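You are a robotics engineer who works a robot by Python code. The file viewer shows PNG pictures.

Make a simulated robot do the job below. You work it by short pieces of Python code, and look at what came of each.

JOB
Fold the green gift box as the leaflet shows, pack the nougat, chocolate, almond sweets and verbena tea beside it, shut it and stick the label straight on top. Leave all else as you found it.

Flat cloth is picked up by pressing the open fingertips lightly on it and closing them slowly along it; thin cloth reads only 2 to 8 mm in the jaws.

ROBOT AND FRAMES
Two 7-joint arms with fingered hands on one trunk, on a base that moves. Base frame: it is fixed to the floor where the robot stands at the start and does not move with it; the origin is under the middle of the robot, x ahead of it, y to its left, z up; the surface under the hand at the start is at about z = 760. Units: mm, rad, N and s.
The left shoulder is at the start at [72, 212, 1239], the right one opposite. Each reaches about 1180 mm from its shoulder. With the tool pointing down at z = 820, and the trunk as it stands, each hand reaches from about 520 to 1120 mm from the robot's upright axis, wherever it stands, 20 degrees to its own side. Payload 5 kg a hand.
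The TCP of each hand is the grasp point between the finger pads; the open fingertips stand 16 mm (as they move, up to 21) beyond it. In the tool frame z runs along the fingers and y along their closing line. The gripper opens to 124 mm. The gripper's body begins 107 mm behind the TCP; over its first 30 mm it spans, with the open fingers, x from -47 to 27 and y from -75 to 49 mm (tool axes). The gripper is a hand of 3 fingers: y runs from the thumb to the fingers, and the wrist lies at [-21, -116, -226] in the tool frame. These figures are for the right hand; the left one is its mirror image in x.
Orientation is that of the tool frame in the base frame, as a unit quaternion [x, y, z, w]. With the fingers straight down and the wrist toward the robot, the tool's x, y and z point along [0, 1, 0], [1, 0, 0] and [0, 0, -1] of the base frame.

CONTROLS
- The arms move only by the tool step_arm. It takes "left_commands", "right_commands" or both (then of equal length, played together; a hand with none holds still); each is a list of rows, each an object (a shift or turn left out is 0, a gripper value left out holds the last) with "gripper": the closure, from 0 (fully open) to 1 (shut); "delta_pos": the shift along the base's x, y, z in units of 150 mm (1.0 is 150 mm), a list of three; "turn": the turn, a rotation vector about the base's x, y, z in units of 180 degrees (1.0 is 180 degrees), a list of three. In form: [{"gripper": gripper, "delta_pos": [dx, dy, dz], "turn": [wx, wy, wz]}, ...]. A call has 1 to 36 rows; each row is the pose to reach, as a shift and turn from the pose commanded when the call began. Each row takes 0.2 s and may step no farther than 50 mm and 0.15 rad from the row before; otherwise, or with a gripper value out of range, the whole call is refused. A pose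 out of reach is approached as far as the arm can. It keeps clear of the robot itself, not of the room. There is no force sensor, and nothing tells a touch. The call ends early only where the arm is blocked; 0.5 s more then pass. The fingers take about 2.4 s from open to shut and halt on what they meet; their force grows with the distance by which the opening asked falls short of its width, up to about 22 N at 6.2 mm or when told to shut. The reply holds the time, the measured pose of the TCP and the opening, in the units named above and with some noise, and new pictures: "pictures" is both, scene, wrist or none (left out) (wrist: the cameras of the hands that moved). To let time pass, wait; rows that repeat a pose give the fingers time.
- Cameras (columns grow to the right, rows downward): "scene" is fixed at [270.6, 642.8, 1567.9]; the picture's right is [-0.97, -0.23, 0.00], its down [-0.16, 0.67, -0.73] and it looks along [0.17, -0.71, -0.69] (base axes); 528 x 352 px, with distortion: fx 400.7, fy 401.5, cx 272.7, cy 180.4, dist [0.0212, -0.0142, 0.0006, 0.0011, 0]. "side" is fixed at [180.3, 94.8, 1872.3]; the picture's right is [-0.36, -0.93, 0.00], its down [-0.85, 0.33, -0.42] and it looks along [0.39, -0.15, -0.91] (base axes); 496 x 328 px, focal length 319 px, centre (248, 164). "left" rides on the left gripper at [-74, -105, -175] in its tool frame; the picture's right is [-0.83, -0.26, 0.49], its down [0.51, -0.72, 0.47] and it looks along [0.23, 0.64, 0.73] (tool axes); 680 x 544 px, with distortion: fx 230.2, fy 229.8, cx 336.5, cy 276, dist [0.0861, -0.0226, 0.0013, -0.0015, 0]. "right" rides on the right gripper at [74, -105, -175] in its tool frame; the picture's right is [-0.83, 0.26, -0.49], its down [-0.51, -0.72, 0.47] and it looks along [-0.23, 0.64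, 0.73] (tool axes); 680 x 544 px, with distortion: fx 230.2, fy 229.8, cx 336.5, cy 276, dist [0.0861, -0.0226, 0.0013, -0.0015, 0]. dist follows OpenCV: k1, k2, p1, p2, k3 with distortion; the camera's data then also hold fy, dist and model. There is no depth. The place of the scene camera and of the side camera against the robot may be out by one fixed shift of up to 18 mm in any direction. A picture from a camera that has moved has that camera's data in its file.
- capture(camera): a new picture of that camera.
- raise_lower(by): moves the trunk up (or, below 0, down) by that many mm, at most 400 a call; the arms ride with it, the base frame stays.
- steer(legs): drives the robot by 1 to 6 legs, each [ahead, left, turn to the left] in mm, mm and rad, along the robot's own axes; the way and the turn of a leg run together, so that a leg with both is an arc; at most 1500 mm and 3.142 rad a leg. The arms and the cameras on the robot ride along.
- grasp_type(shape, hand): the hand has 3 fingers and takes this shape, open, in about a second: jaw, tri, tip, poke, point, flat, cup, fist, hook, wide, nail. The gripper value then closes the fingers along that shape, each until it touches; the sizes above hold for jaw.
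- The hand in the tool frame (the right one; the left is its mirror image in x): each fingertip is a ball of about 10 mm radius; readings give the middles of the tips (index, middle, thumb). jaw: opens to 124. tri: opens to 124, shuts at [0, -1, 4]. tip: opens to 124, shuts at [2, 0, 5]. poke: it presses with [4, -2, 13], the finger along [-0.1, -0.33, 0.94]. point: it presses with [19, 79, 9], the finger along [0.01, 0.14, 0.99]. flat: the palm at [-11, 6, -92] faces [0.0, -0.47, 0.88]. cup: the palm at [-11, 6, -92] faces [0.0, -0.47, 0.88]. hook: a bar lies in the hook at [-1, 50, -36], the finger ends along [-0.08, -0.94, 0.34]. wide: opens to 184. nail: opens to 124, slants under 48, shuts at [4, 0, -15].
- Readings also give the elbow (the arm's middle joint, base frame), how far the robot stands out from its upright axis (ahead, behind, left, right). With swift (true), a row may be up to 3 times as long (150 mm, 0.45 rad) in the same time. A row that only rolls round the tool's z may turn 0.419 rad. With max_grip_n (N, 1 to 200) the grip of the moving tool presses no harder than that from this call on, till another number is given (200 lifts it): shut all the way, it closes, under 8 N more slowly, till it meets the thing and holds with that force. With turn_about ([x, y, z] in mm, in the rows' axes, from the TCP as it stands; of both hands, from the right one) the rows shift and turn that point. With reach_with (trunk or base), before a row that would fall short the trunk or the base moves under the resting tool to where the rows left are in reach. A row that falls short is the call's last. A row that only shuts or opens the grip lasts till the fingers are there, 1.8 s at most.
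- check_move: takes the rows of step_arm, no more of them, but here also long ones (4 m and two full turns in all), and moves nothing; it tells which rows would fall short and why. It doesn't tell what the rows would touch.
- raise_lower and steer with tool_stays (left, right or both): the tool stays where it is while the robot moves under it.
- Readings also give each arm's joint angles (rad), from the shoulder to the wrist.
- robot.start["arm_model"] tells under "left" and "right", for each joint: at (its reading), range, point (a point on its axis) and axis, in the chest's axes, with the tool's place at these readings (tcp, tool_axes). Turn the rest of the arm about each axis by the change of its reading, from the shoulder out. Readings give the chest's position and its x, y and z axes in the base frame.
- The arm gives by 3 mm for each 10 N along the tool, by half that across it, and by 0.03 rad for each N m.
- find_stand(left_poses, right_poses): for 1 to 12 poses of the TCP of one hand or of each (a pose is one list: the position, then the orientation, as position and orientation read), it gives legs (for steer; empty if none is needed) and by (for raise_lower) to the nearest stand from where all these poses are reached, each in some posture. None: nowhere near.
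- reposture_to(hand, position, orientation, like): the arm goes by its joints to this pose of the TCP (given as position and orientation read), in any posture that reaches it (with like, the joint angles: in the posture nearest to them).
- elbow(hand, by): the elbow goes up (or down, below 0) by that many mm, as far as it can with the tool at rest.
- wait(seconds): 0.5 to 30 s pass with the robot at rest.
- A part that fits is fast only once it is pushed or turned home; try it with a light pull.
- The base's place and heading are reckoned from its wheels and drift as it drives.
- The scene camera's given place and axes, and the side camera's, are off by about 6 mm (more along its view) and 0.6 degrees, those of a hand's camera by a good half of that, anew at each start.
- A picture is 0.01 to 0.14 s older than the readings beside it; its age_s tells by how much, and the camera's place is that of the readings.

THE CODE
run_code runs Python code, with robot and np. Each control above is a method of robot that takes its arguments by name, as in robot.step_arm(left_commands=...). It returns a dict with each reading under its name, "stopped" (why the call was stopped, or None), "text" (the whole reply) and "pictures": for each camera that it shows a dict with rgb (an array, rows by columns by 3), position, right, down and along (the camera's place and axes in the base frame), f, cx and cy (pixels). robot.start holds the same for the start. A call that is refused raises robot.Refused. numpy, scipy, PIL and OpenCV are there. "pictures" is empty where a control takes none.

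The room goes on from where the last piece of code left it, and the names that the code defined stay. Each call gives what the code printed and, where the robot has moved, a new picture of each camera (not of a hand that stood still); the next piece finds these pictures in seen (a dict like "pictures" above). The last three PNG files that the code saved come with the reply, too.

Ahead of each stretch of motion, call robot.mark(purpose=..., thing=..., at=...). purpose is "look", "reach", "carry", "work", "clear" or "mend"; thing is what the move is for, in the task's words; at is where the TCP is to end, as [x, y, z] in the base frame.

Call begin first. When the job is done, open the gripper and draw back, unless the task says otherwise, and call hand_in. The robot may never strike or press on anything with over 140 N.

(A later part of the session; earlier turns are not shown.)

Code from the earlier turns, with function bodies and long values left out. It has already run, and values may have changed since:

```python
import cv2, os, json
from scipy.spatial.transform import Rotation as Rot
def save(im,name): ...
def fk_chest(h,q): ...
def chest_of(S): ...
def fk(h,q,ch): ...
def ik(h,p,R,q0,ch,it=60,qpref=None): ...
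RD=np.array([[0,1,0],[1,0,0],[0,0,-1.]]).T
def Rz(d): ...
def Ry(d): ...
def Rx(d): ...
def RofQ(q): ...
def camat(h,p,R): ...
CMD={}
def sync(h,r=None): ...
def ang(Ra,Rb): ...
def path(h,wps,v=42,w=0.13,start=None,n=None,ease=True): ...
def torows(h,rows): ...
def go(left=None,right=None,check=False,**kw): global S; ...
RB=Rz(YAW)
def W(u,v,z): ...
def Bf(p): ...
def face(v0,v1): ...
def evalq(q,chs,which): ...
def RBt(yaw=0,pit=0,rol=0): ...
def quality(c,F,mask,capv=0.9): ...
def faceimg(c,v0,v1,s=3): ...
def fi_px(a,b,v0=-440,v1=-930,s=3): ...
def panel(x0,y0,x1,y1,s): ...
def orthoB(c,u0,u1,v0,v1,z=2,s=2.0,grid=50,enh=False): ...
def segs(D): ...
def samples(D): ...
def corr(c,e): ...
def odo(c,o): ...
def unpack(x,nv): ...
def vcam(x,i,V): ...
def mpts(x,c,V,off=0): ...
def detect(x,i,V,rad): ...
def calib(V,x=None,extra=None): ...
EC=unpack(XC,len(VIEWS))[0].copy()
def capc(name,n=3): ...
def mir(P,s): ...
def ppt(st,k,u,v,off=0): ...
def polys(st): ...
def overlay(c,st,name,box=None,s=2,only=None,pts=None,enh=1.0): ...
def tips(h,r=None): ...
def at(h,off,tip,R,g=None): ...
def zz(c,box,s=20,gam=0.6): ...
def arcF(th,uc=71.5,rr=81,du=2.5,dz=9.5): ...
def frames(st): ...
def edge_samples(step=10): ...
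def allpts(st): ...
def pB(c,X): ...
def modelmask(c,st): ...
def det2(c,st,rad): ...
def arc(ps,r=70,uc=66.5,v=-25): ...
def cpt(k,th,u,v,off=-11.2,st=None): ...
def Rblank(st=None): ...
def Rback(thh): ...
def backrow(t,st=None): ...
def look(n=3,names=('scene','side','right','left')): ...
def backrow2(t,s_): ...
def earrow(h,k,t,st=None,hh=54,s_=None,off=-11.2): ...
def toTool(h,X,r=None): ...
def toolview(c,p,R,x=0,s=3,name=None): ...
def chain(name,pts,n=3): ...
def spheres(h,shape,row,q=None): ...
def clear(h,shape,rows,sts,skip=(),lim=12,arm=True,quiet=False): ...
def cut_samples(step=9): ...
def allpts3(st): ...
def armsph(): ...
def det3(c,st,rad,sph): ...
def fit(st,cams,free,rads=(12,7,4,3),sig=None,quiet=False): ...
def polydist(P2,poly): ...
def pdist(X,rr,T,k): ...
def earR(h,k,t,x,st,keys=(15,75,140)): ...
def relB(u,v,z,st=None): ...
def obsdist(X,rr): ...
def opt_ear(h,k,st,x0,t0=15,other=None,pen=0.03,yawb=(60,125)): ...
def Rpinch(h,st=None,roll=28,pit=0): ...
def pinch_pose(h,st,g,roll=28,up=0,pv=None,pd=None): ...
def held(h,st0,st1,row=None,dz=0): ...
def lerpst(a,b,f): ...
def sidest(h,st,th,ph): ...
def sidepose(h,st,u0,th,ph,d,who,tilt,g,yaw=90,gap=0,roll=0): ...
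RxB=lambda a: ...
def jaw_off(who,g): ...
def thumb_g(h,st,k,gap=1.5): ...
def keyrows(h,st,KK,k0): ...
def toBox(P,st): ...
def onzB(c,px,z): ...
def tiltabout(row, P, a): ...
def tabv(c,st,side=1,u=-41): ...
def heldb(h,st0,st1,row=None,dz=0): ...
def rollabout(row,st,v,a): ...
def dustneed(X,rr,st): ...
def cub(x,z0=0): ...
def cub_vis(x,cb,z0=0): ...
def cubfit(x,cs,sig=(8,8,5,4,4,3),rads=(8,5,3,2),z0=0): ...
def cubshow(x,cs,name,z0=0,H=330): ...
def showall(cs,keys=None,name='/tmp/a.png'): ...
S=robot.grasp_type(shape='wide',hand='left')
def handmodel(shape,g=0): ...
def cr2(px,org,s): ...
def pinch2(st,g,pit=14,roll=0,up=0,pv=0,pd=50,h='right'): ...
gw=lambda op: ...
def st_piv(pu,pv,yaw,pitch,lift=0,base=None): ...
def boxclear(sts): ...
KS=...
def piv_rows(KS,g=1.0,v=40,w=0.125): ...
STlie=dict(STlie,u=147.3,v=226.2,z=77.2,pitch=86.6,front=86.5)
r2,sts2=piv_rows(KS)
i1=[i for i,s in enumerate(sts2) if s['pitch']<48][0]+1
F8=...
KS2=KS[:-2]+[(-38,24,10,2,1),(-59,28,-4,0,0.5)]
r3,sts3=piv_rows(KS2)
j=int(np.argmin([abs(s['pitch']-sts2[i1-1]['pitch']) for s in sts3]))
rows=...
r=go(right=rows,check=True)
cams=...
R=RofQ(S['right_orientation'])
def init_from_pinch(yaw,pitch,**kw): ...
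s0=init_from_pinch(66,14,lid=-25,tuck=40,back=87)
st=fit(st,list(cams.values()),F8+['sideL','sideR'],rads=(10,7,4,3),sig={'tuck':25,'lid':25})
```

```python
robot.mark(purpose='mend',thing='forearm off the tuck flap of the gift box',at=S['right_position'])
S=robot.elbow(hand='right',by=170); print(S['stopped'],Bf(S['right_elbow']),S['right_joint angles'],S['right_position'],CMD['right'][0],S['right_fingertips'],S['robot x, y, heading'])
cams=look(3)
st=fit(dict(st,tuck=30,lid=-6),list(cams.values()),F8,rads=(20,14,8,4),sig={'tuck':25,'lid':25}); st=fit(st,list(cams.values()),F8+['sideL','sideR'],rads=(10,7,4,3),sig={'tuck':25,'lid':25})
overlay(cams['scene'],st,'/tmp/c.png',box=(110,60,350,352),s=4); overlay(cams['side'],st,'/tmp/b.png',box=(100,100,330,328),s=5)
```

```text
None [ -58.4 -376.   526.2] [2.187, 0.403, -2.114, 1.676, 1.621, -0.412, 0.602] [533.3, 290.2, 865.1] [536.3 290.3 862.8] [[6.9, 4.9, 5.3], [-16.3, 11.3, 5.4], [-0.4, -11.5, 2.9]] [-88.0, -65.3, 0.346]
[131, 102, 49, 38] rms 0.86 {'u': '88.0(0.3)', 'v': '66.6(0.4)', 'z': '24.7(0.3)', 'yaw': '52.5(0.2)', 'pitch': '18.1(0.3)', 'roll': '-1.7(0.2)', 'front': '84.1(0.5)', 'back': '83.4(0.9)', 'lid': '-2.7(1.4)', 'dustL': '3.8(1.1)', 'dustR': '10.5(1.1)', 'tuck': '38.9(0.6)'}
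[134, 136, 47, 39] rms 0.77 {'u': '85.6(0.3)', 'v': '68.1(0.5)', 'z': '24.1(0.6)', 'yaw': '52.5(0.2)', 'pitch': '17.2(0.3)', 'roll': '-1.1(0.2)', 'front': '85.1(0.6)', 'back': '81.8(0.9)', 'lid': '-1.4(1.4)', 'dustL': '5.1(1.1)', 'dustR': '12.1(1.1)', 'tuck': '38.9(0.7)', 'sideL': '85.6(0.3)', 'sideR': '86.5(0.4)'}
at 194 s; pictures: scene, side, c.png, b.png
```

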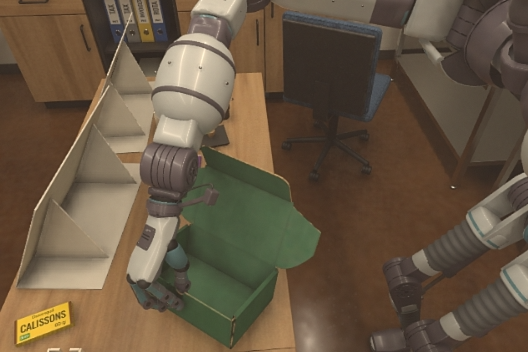

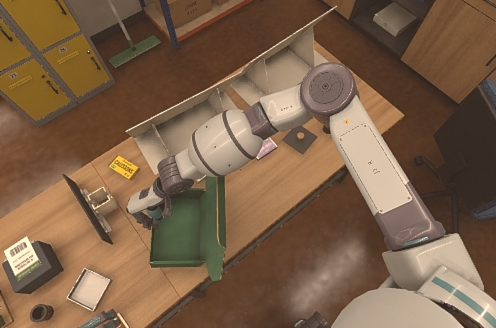

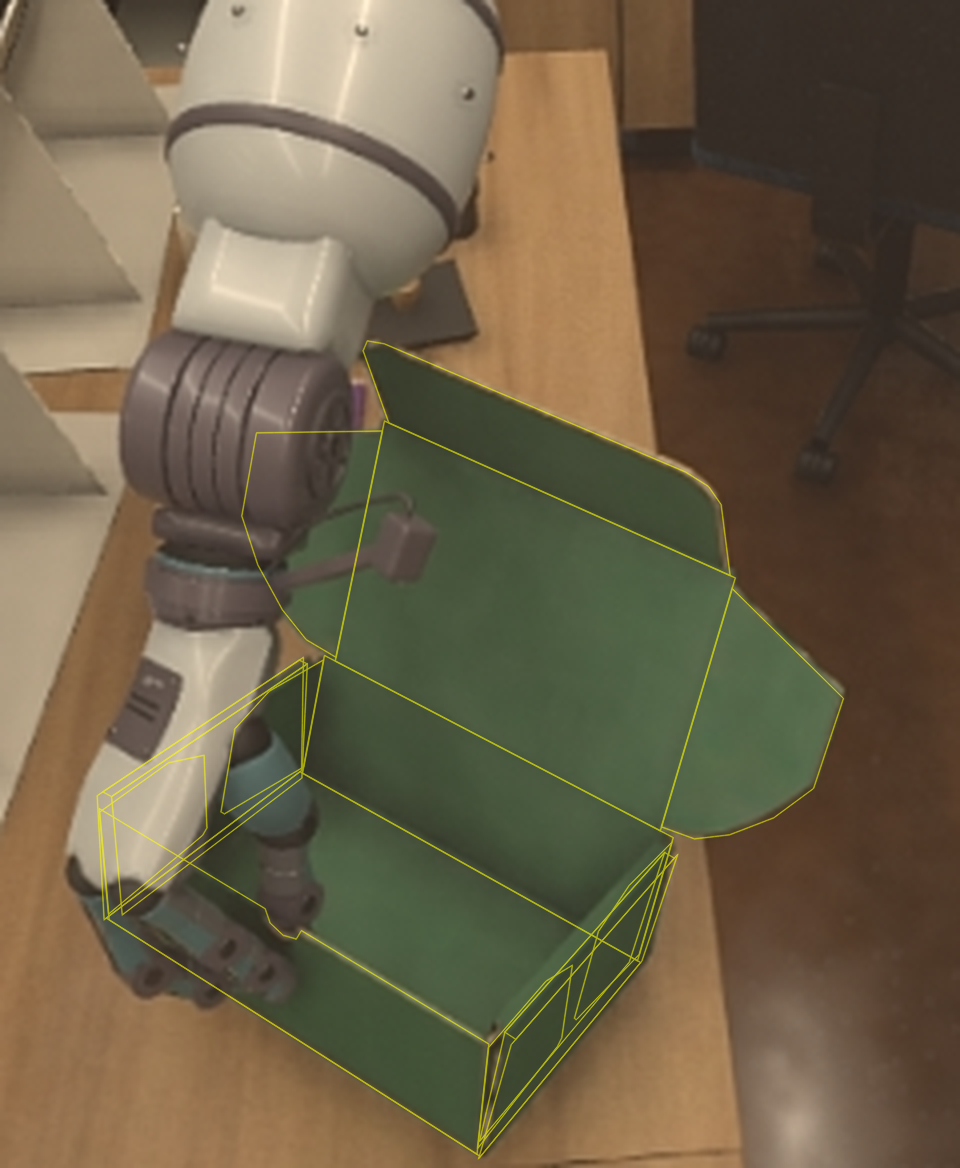

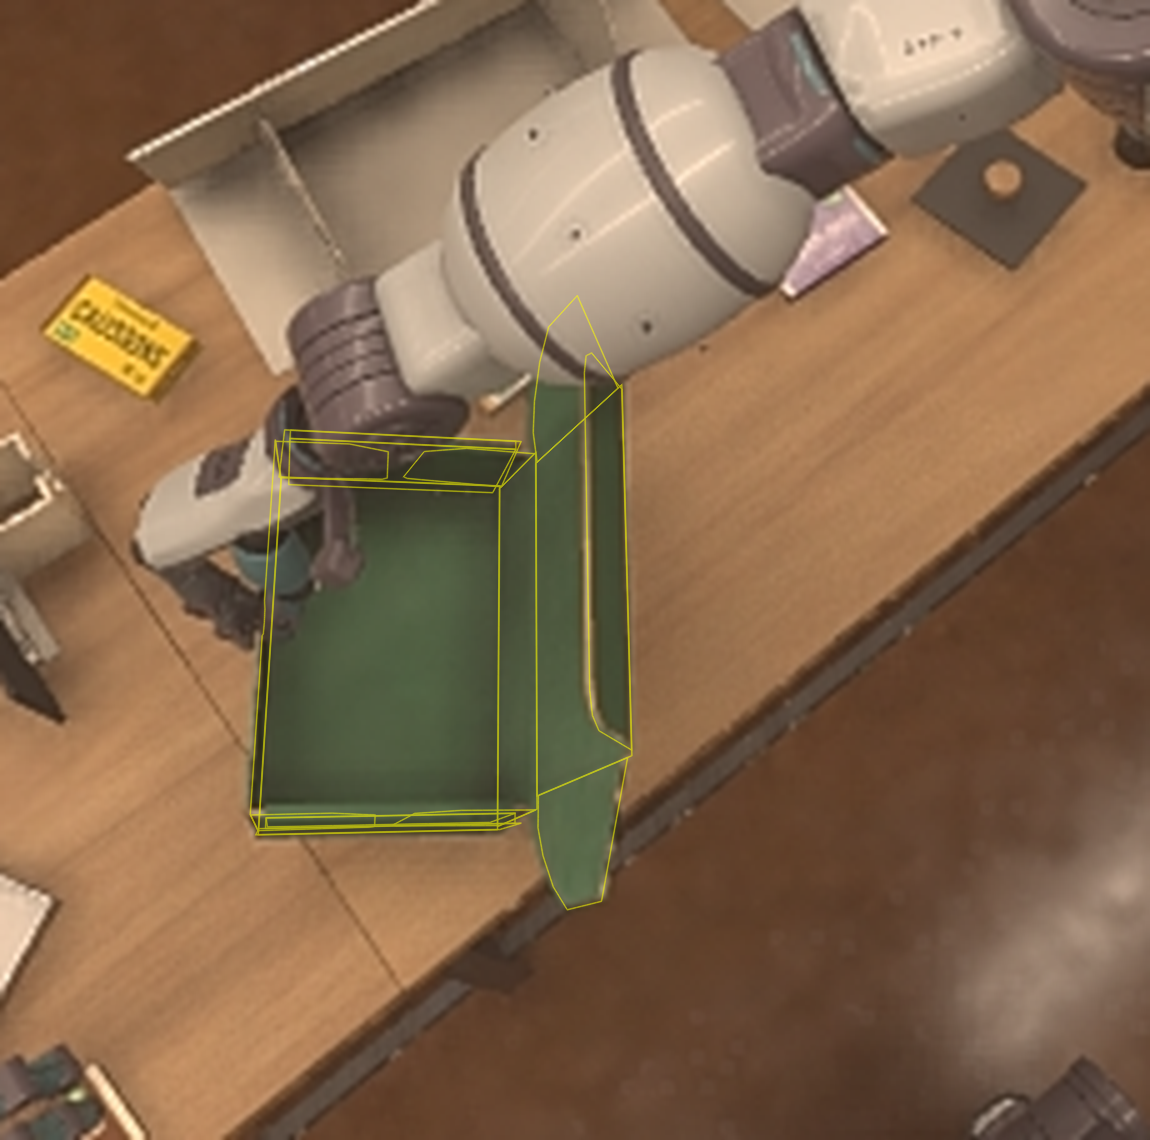

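```python
for h in('left','right'): sync(h)
STlie=dict(STlie,tuck=39,lid=-2,back=85,dustL=5,dustR=11,front=85.5)
P=ppt(st,'base',-76.5,0); print(P)
cur=init_from_pinch(43,15); print(ppt(cur,'base',-76.5,0))
KS3=[(26,10,42.5,16,3),(0,12,31,5,2),(-38,24,12,2,1),(-59,28,-3,0,0.5)]
r3,sts3=piv_rows(KS3)
print(np.linalg.norm(r3[0][0]-CMD['right'][0]),ang(r3[0][1],CMD['right'][1]),len(r3))
for dy in(0,8): clear('right','wide',r3,[dict(s,yaw=s['yaw']+dy) for s in sts3],lim=50,skip=[('*','front'),('*','base'),('*','table')])
boxclear(sts3)
q=np.array(S['right_joint angles'])
for r in r3[::2]:
    q,ep,er,pts=ik('right',r[0],r[1],q,chest_of(S),it=10); print(q.round(2),round(ep,1),Bf(pts[3]).round())
_=go(right=r3,check=True)
```

```text
[41.1 10.1  2.7]
[26.8 21.4 10.9]
19.450465102405527 0.04136649016327284 9
right [(25.8, 1, 'forearm', 'tuck')]
right [(12.2, 1, 'forearm', 'tuck'), (36.5, 1, 'wrist', 'tuck')]
box: {}
[ 2.2  0.4 -2.1  1.6  1.7 -0.5  0.5] 0.0 [ -57. -378.  513.]
[ 2.2  0.4 -2.2  1.6  1.7 -0.5  0.7] 0.0 [ -51. -357.  521.]
[ 2.3  0.4 -2.3  1.7  1.5 -0.5  1.1] 0.0 [ -55. -357.  553.]
[ 2.3  0.4 -2.3  1.8  1.3 -0.5  1.5] 0.0 [ -63. -373.  567.]
[ 2.3  0.4 -2.3  1.9  1.1 -0.6  1.8] 0.0 [ -71. -396.  564.]
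every row is in reach
right fingertips at the last pose, as now bent (base frame): [[543.0, 200.0, 810.0], [553.0, 181.0, 800.0], [531.0, 186.0, 814.0]]
at 194 s; pictures: scene, side
```

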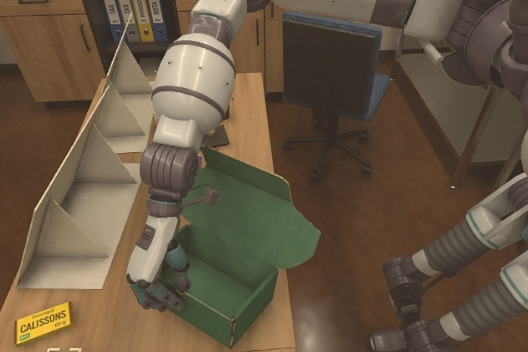

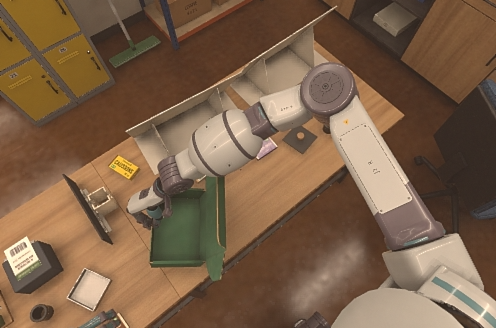

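```python
KS3=[(28,16,42.5,16,6),(-5,18,26,15,4),(-40,24,8,9,2),(-59,28,-3,0,0.5)]
r3,sts3=piv_rows(KS3)
print(np.linalg.norm(r3[0][0]-CMD['right'][0]),ang(r3[0][1],CMD['right'][1]),len(r3))
m=99
for dy in(0,10):
    b=clear('right','wide',r3,[dict(s,yaw=s['yaw']+dy) for s in sts3],lim=60,skip=[('*','front'),('*','base'),('*','table')]); m=min([m]+[d for d,i in b.values()])
r=go(right=r3,check=True)
if m>22 and 'every row' in r['text']:
    robot.mark(purpose='mend',thing='tipped gift box, stood up again',at=r3[-1][0].round().tolist())
    go(right=r3); print(Bf(S['right_elbow']),S['right_fingertips'],S['robot x, y, heading'])
    cams=look(3)
    st=fit(dict(sts3[-1],yaw=3,z=0,pitch=0),list(cams.values()),F8,rads=(20,14,8,4)); st=fit(st,list(cams.values()),F8+['sideL','sideR'],rads=(7,4,3))
    overlay(cams['right'],st,'/tmp/a.png',enh=1.4); overlay(cams['scene'],st,'/tmp/c.png',box=(130,130,350,352),s=4)
```

```text
13.934536144237835 0.027390364676519886 8
right [(34.7, 0, 'forearm', 'tuck'), (50.0, 0, 'wrist', 'tuck')]
right [(19.2, 0, 'forearm', 'tuck'), (33.1, 5, 'wrist', 'tuck')]
every row is in reach
right fingertips at the last pose, as now bent (base frame): [[543.0, 200.0, 810.0], [553.0, 181.0, 800.0], [531.0, 186.0, 814.0]]
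at 194 s; pictures: scene, side
```

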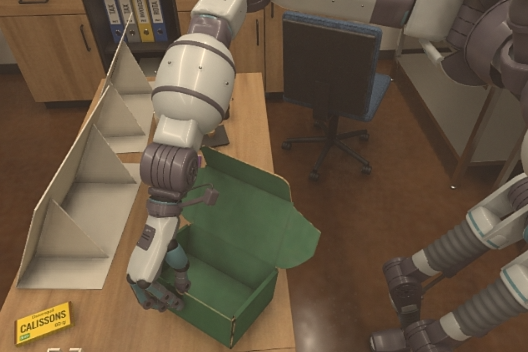

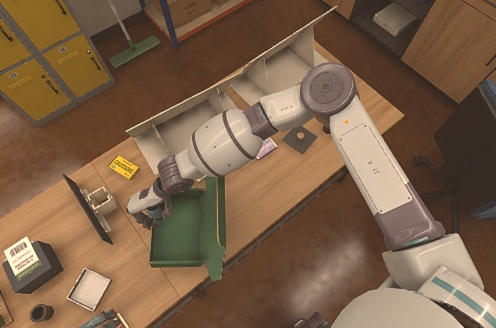

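```python
robot.mark(purpose='mend',thing='tipped gift box, stood up again',at=r3[-1][0].round().tolist())
r=go(right=r3); print(Bf(S['right_elbow']),S['right_fingertips'],S['robot x, y, heading'])
cams=look(3)
st=fit(dict(sts3[-1],yaw=3,z=0,pitch=0),list(cams.values()),F8,rads=(20,14,8,4)); st=fit(st,list(cams.values()),F8+['sideL','sideR'],rads=(7,4,3))
overlay(cams['right'],st,'/tmp/a.png',enh=1.4); overlay(cams['scene'],st,'/tmp/c.png',box=(130,130,350,352),s=4)
```

```text
right at [540.8, 190.1, 814.6] err [-2.6  0.1  0.4] rot err 0.009 open 0.0 q [2.087, 0.567, -2.054, 1.848, 1.114, -0.787, 1.63]
[ -86.2 -444.1  482.3] [[6.9, 4.9, 5.3], [-16.3, 11.3, 5.4], [-0.4, -11.5, 2.9]] [-88.0, -65.3, 0.346]
[134, 97, 39, 49] rms 0.98 {'u': '19.4(0.6)', 'v': '4.6(0.2)', 'z': '0.4(0.3)', 'yaw': '10.3(0.2)', 'pitch': '2.9(0.3)', 'roll': '-2.1(0.2)', 'front': '82.8(0.5)', 'back': '86.7(0.6)', 'lid': '-5.6(0.8)', 'dustL': '32.1(1.0)', 'dustR': '13.4(1.0)', 'tuck': '76.3(1.1)'}
[147, 96, 46, 40] rms 0.87 {'u': '20.2(0.6)', 'v': '7.3(0.5)', 'z': '-1.3(0.6)', 'yaw': '11.3(0.2)', 'pitch': '0.7(0.4)', 'roll': '-1.3(0.2)', 'front': '84.8(0.5)', 'back': '84.8(0.6)', 'lid': '-6.3(0.8)', 'dustL': '32.1(1.1)', 'dustR': '9.9(0.9)', 'tuck': '77.4(1.1)', 'sideL': '87.3(0.5)', 'sideR': '87.3(0.4)'}
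at 196 s; pictures: scene, right, side, a.png, c.png
```

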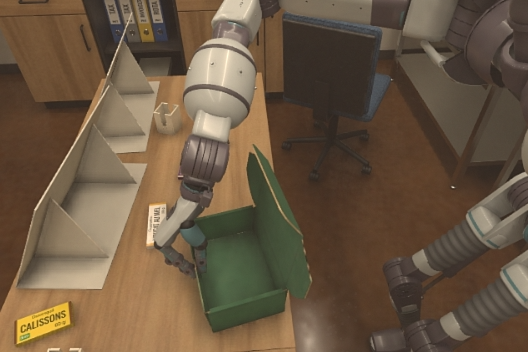

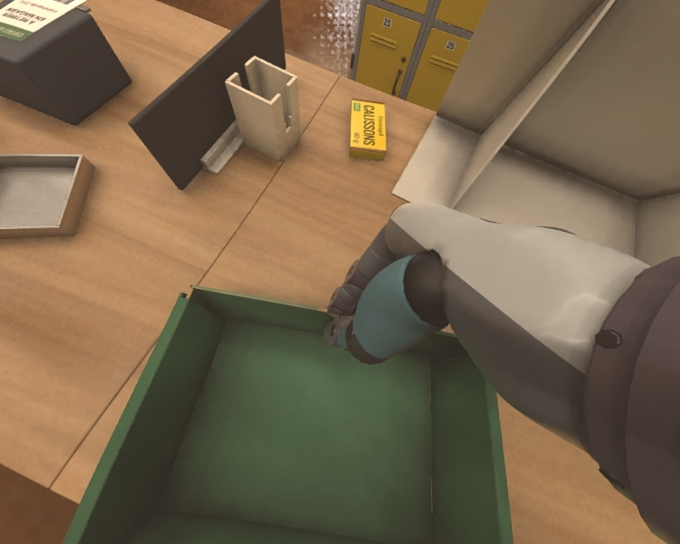

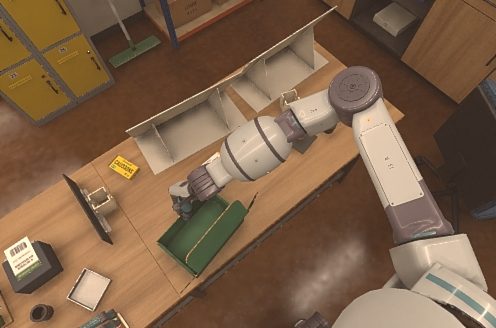

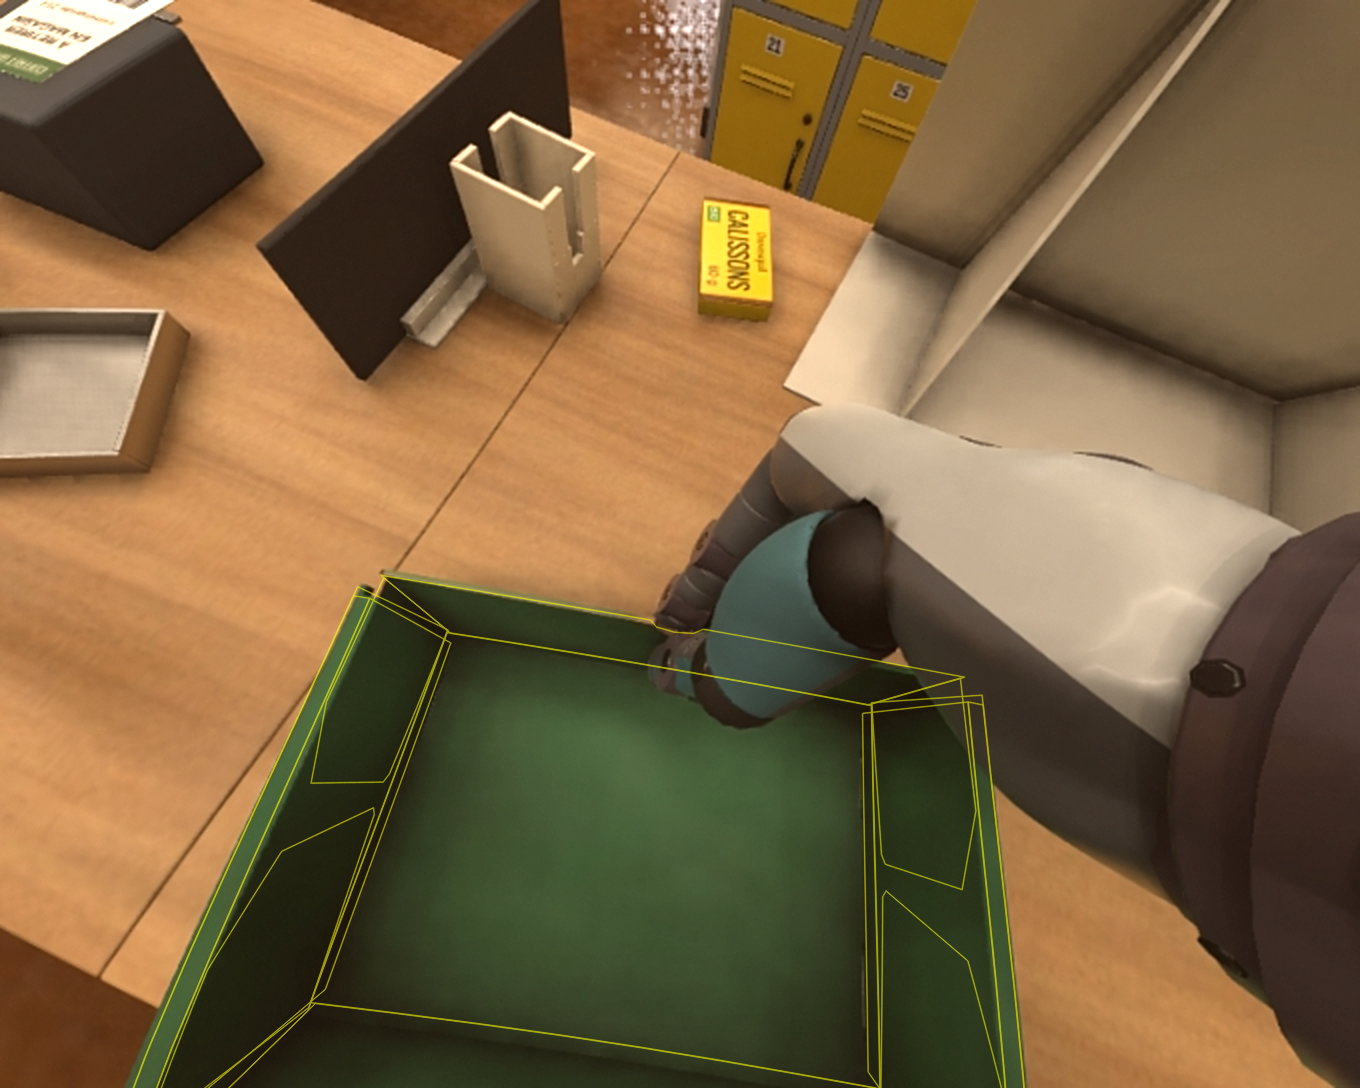

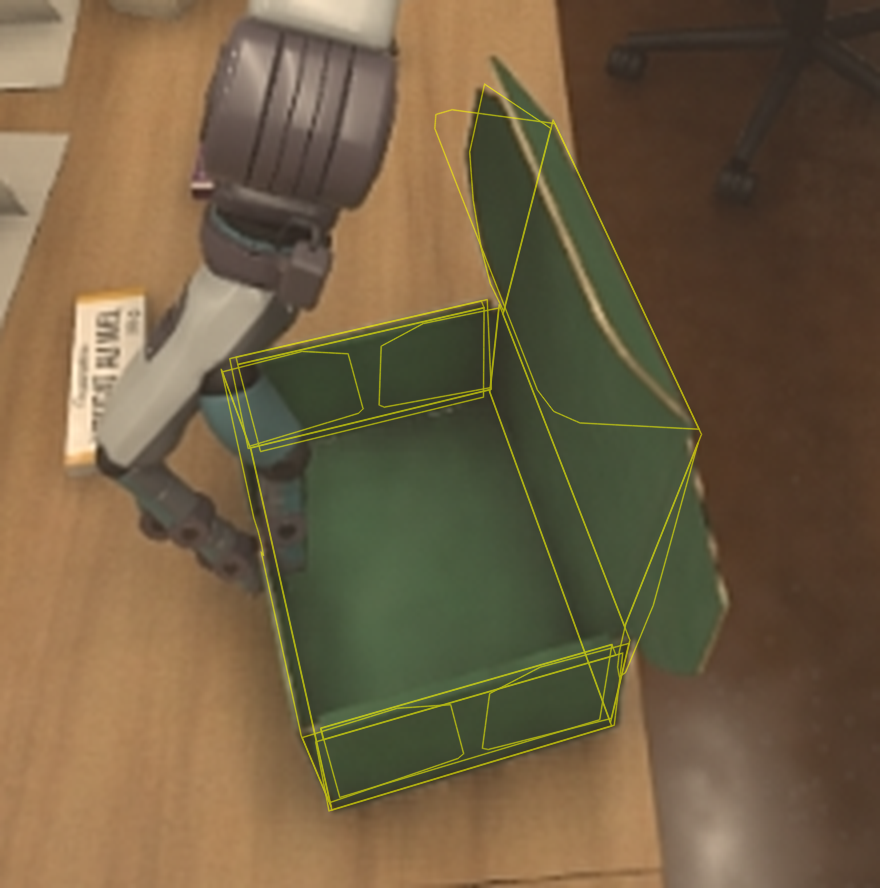

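```python
ST=dict(st,tuck=39,dustL=5,z=0,pitch=0,roll=0)
p,R,g=CMD['right']; w=[p+RB@np.array([2,0,-0.5]),Rz(-11.5)@R,1.0]
rR=path('right',[w],n=3)
b=clear('right','wide',rR,ST,lim=50,skip=[('*','front'),('*','base'),('*','table')])
robot.mark(purpose='mend',thing='gift box, turned square',at=w[0].round().tolist())
go(right=rR)
robot.mark(purpose='clear',thing='front wall of the gift box',at=w[0].round().tolist())
go(right=[[w[0],w[1],gw(44)]]); print(S['right_fingertips'])
cams=look(4)
st=fit(dict(ST,u=19,v=22,yaw=0),[cams['scene'],cams['side']],['u','v','yaw','front','back','lid','dustL','dustR','tuck','sideL','sideR'],rads=(12,8,4,3),sig={'tuck':4,'dustL':3})
st2=fit(st,[cams['right']],['u','v','z','yaw','front','sideL','sideR'],rads=(8,4,3))
overlay(cams['right'],st,'/tmp/a.png',enh=1.4); overlay(cams['scene'],st,'/tmp/c.png',box=(130,130,350,352),s=4)
```

```text
right [(23.6, 2, 'forearm', 'tuck'), (28.6, 2, 'wrist', 'tuck')]
right at [545.4, 191.3, 814.7] err [0.1 0.6 1. ] rot err 0.006 open 0.0 q [2.075, 0.565, -2.03, 1.881, 1.021, -0.892, 1.892]
right at [546.1, 191.7, 812.8] err [ 0.8  1.  -0.9] rot err 0.003 open 44.6 q [2.073, 0.565, -2.03, 1.88, 1.023, -0.892, 1.89]
[[7.9, 30.5, 5.6], [-16.5, 32.3, 4.8], [-0.3, -33.7, 3.2]]
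[165, 119] rms 0.79 {'u': '20.4(0.7)', 'v': '19.4(0.3)', 'yaw': '3.6(0.1)', 'front': '84.1(0.6)', 'back': '97.9(1.0)', 'lid': '-28.0(1.6)', 'dustL': '2.3(0.9)', 'dustR': '-5.8(1.6)', 'tuck': '51.6(0.7)', 'sideL': '89.3(0.4)', 'sideR': '87.0(0.4)'}
[42] rms 0.83 {'u': '23.6(8.2)', 'v': '21.5(7.0)', 'z': '-0.2(8.2)', 'yaw': '3.0(0.4)', 'front': '87.9(5.8)', 'sideL': '90.6(6.0)', 'sideR': '84.3(6.8)'}
at 199 s; pictures: scene, right, side, a.png, c.png
```

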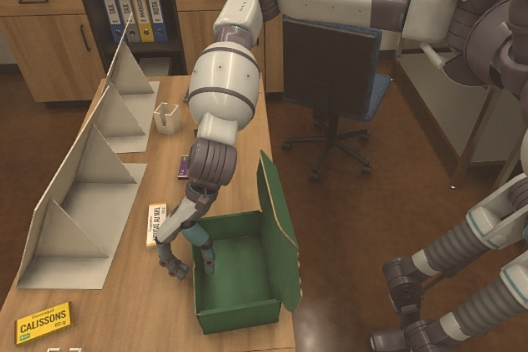

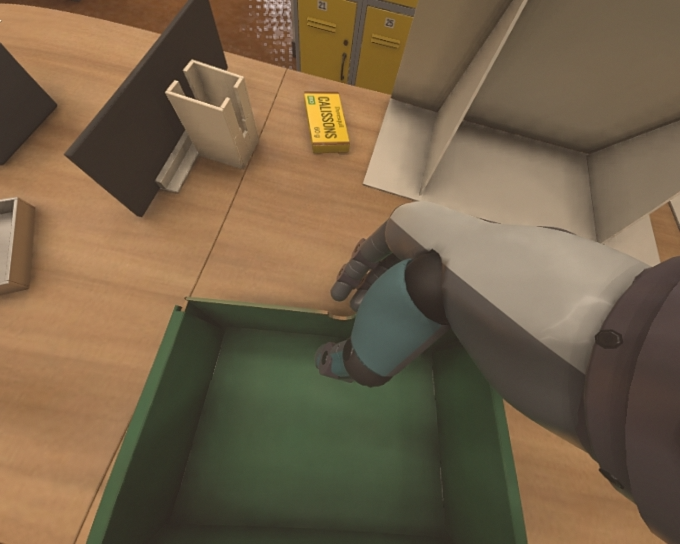

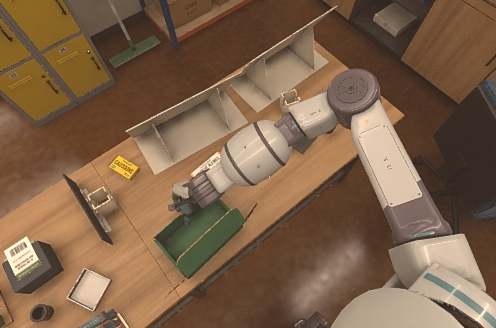

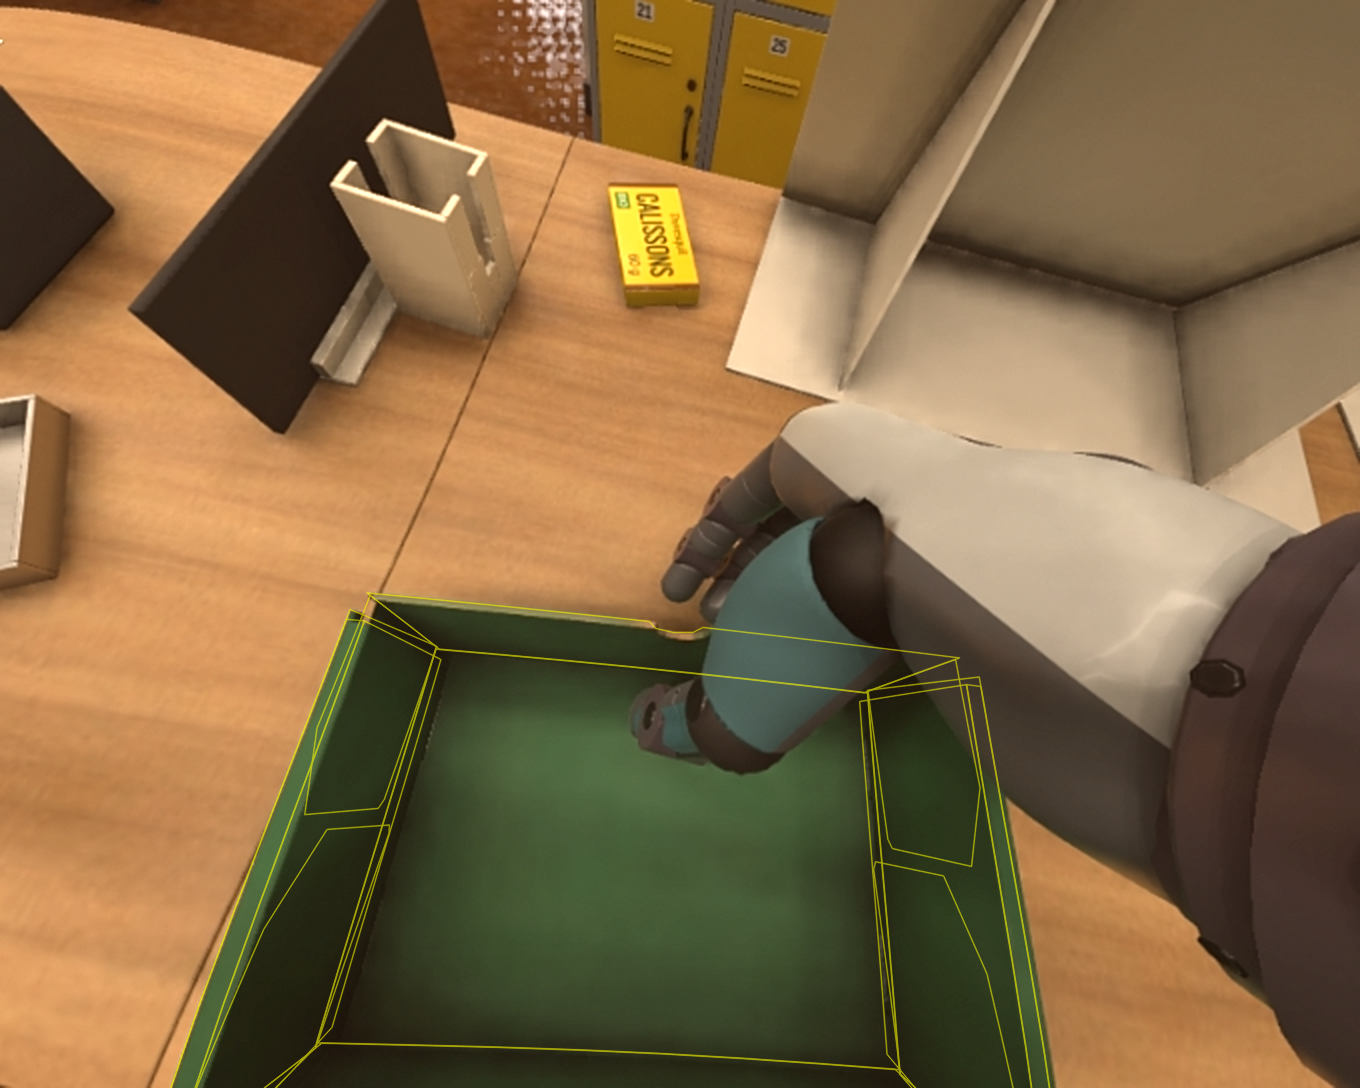

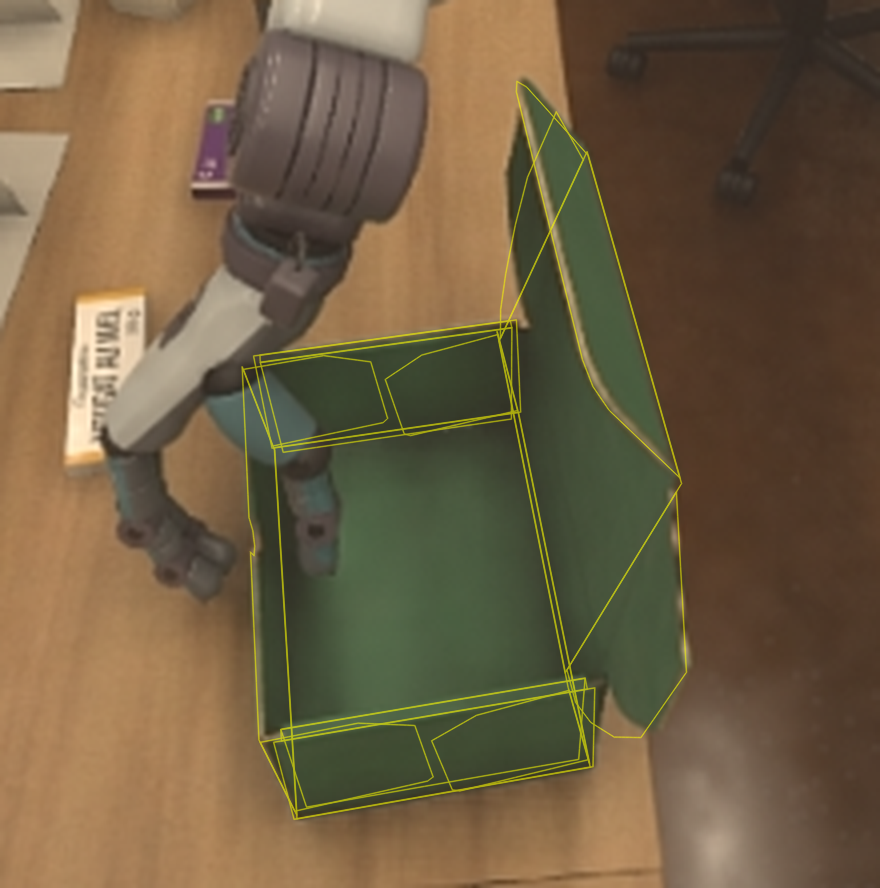

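```python
FA=['u','v','yaw','front','back','lid','dustL','dustR','tuck','sideL','sideR']
s0=dict(ST,u=20.4,v=19.4,yaw=3.5,back=83,lid=-3,tuck=41,dustL=4,dustR=11,sideL=88,sideR=88,front=84.5)
st=fit(s0,[cams['scene'],cams['side']],FA,rads=(6,4,3),sig={'back':1,'tuck':3,'dustL':2,'dustR':2,'lid':3})
st3=fit(st,[cams['left']],['u','v','z','yaw'],rads=(8,4,3))
overlay(cams['scene'],st,'/tmp/c.png',box=(130,130,350,352),s=4)
ST=st
print(EC)
# calissons and holder: fixed cameras against the right hand's
xc=cubfit([419,80,17.5,108,55,17],[cams['scene'],cams['side']],rads=(2,2),sig=(3,3,2,2,1,2))
xr=cubfit(xc,[cams['right']],rads=(6,3,2),sig=(10,10,2,0.5,0.5,1))
a=cubshow(xc,[cams['scene'],cams['side'],cams['right']],None,H=420); b=cubshow(xr,[cams['scene'],cams['side'],cams['right']],None,H=420); save(np.vstack([a,b]),'/tmp/a.png')
```

```text
[183, 206] rms 0.77 {'u': '21.5(0.3)', 'v': '19.6(0.3)', 'yaw': '3.7(0.1)', 'front': '84.8(0.4)', 'back': '80.5(0.3)', 'lid': '-0.9(0.5)', 'dustL': '5.8(0.6)', 'dustR': '12.6(1.3)', 'tuck': '41.0(0.6)', 'sideL': '89.5(0.4)', 'sideR': '86.9(0.4)'}
[75] rms 0.75 {'u': '22.8(0.4)', 'v': '12.8(2.5)', 'z': '-1.0(1.0)', 'yaw': '3.3(0.2)'}
[[-0.2  2.1 -2.1 -1.8 -7.1 -5.1]
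 [-3.1  0.2 -0.3 -0.3  0.8 -1.8]
 [ 4.6  4.6  8.6 -7.4  5.4  5.1]
 [-0.7  1.5  5.8 -0.4 -2.4  2.1]]
67 [417.9  80.3  17.9 109.1  53.1  13.2] [0.5 0.4 0.7 0.8 0.7 1. ]
34 [415.8  80.6  17.6 109.   53.1  12.7] [0.8 0.3 0.5 0.5 0.4 0.6]
at 199 s; pictures: c.png, a.png
```

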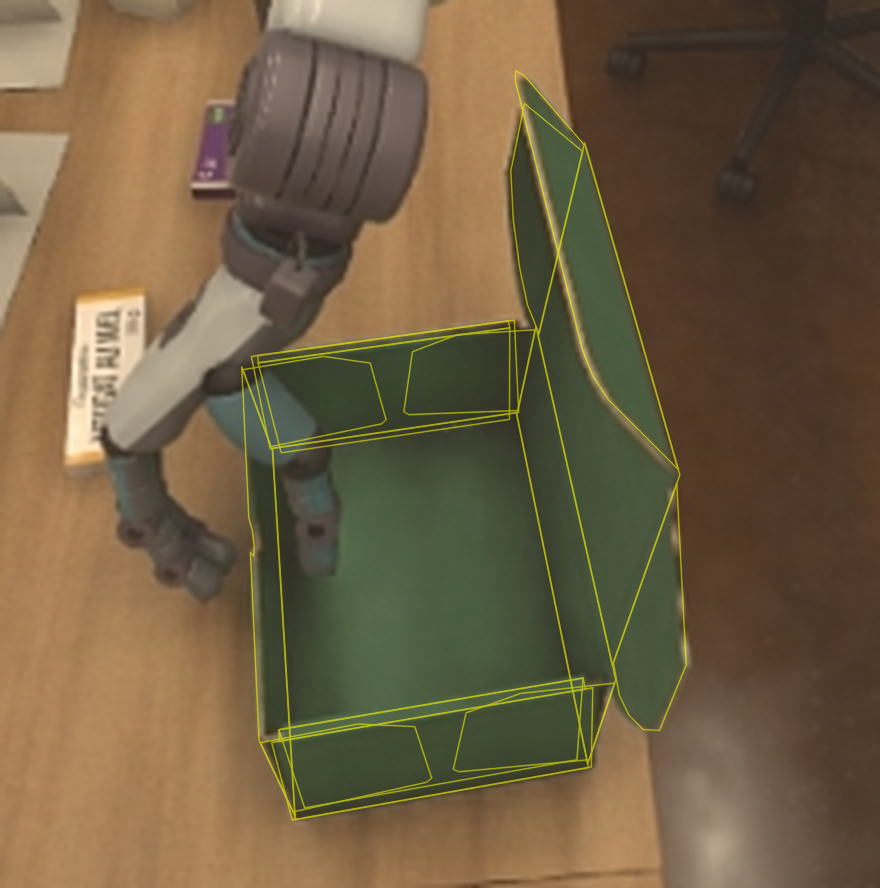

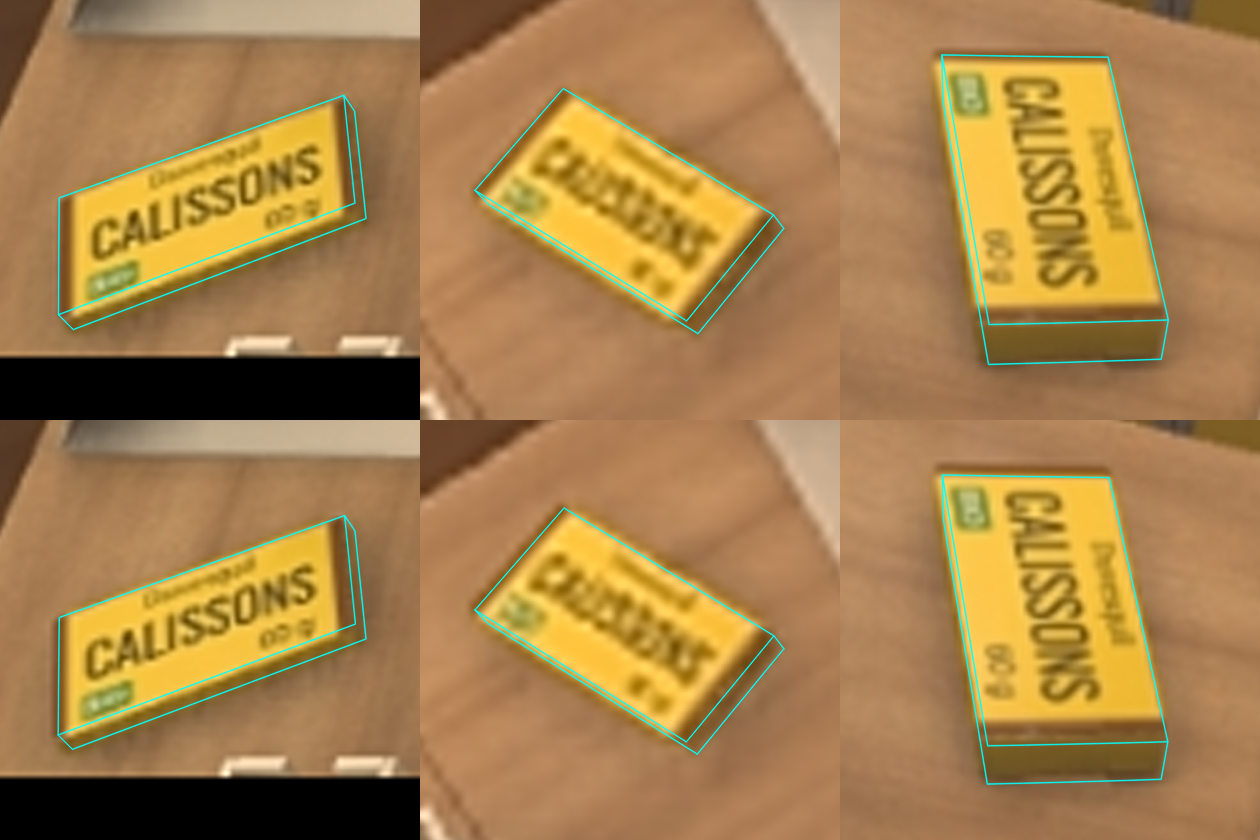

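```python
cs=look(3)
for k in cs: print(k, cs[k]['rgb'].shape)
save(cv2.resize(np.clip(cs['scene']['rgb'],0,255).astype(np.uint8),None,fx=2.5,fy=2.5,interpolation=cv2.INTER_CUBIC),'/tmp/a.png')
save(cv2.resize(np.clip(cs['side']['rgb'],0,255).astype(np.uint8),None,fx=2.5,fy=2.5,interpolation=cv2.INTER_CUBIC),'/tmp/b.png')
save(np.hstack([np.clip(cs[k]['rgb'],0,255).astype(np.uint8) for k in ('left','right')]),'/tmp/c.png')
```

```text
scene (352, 528, 3)
side (328, 496, 3)
right (544, 680, 3)
left (544, 680, 3)
at 199 s; pictures: a.png, b.png, c.png
```

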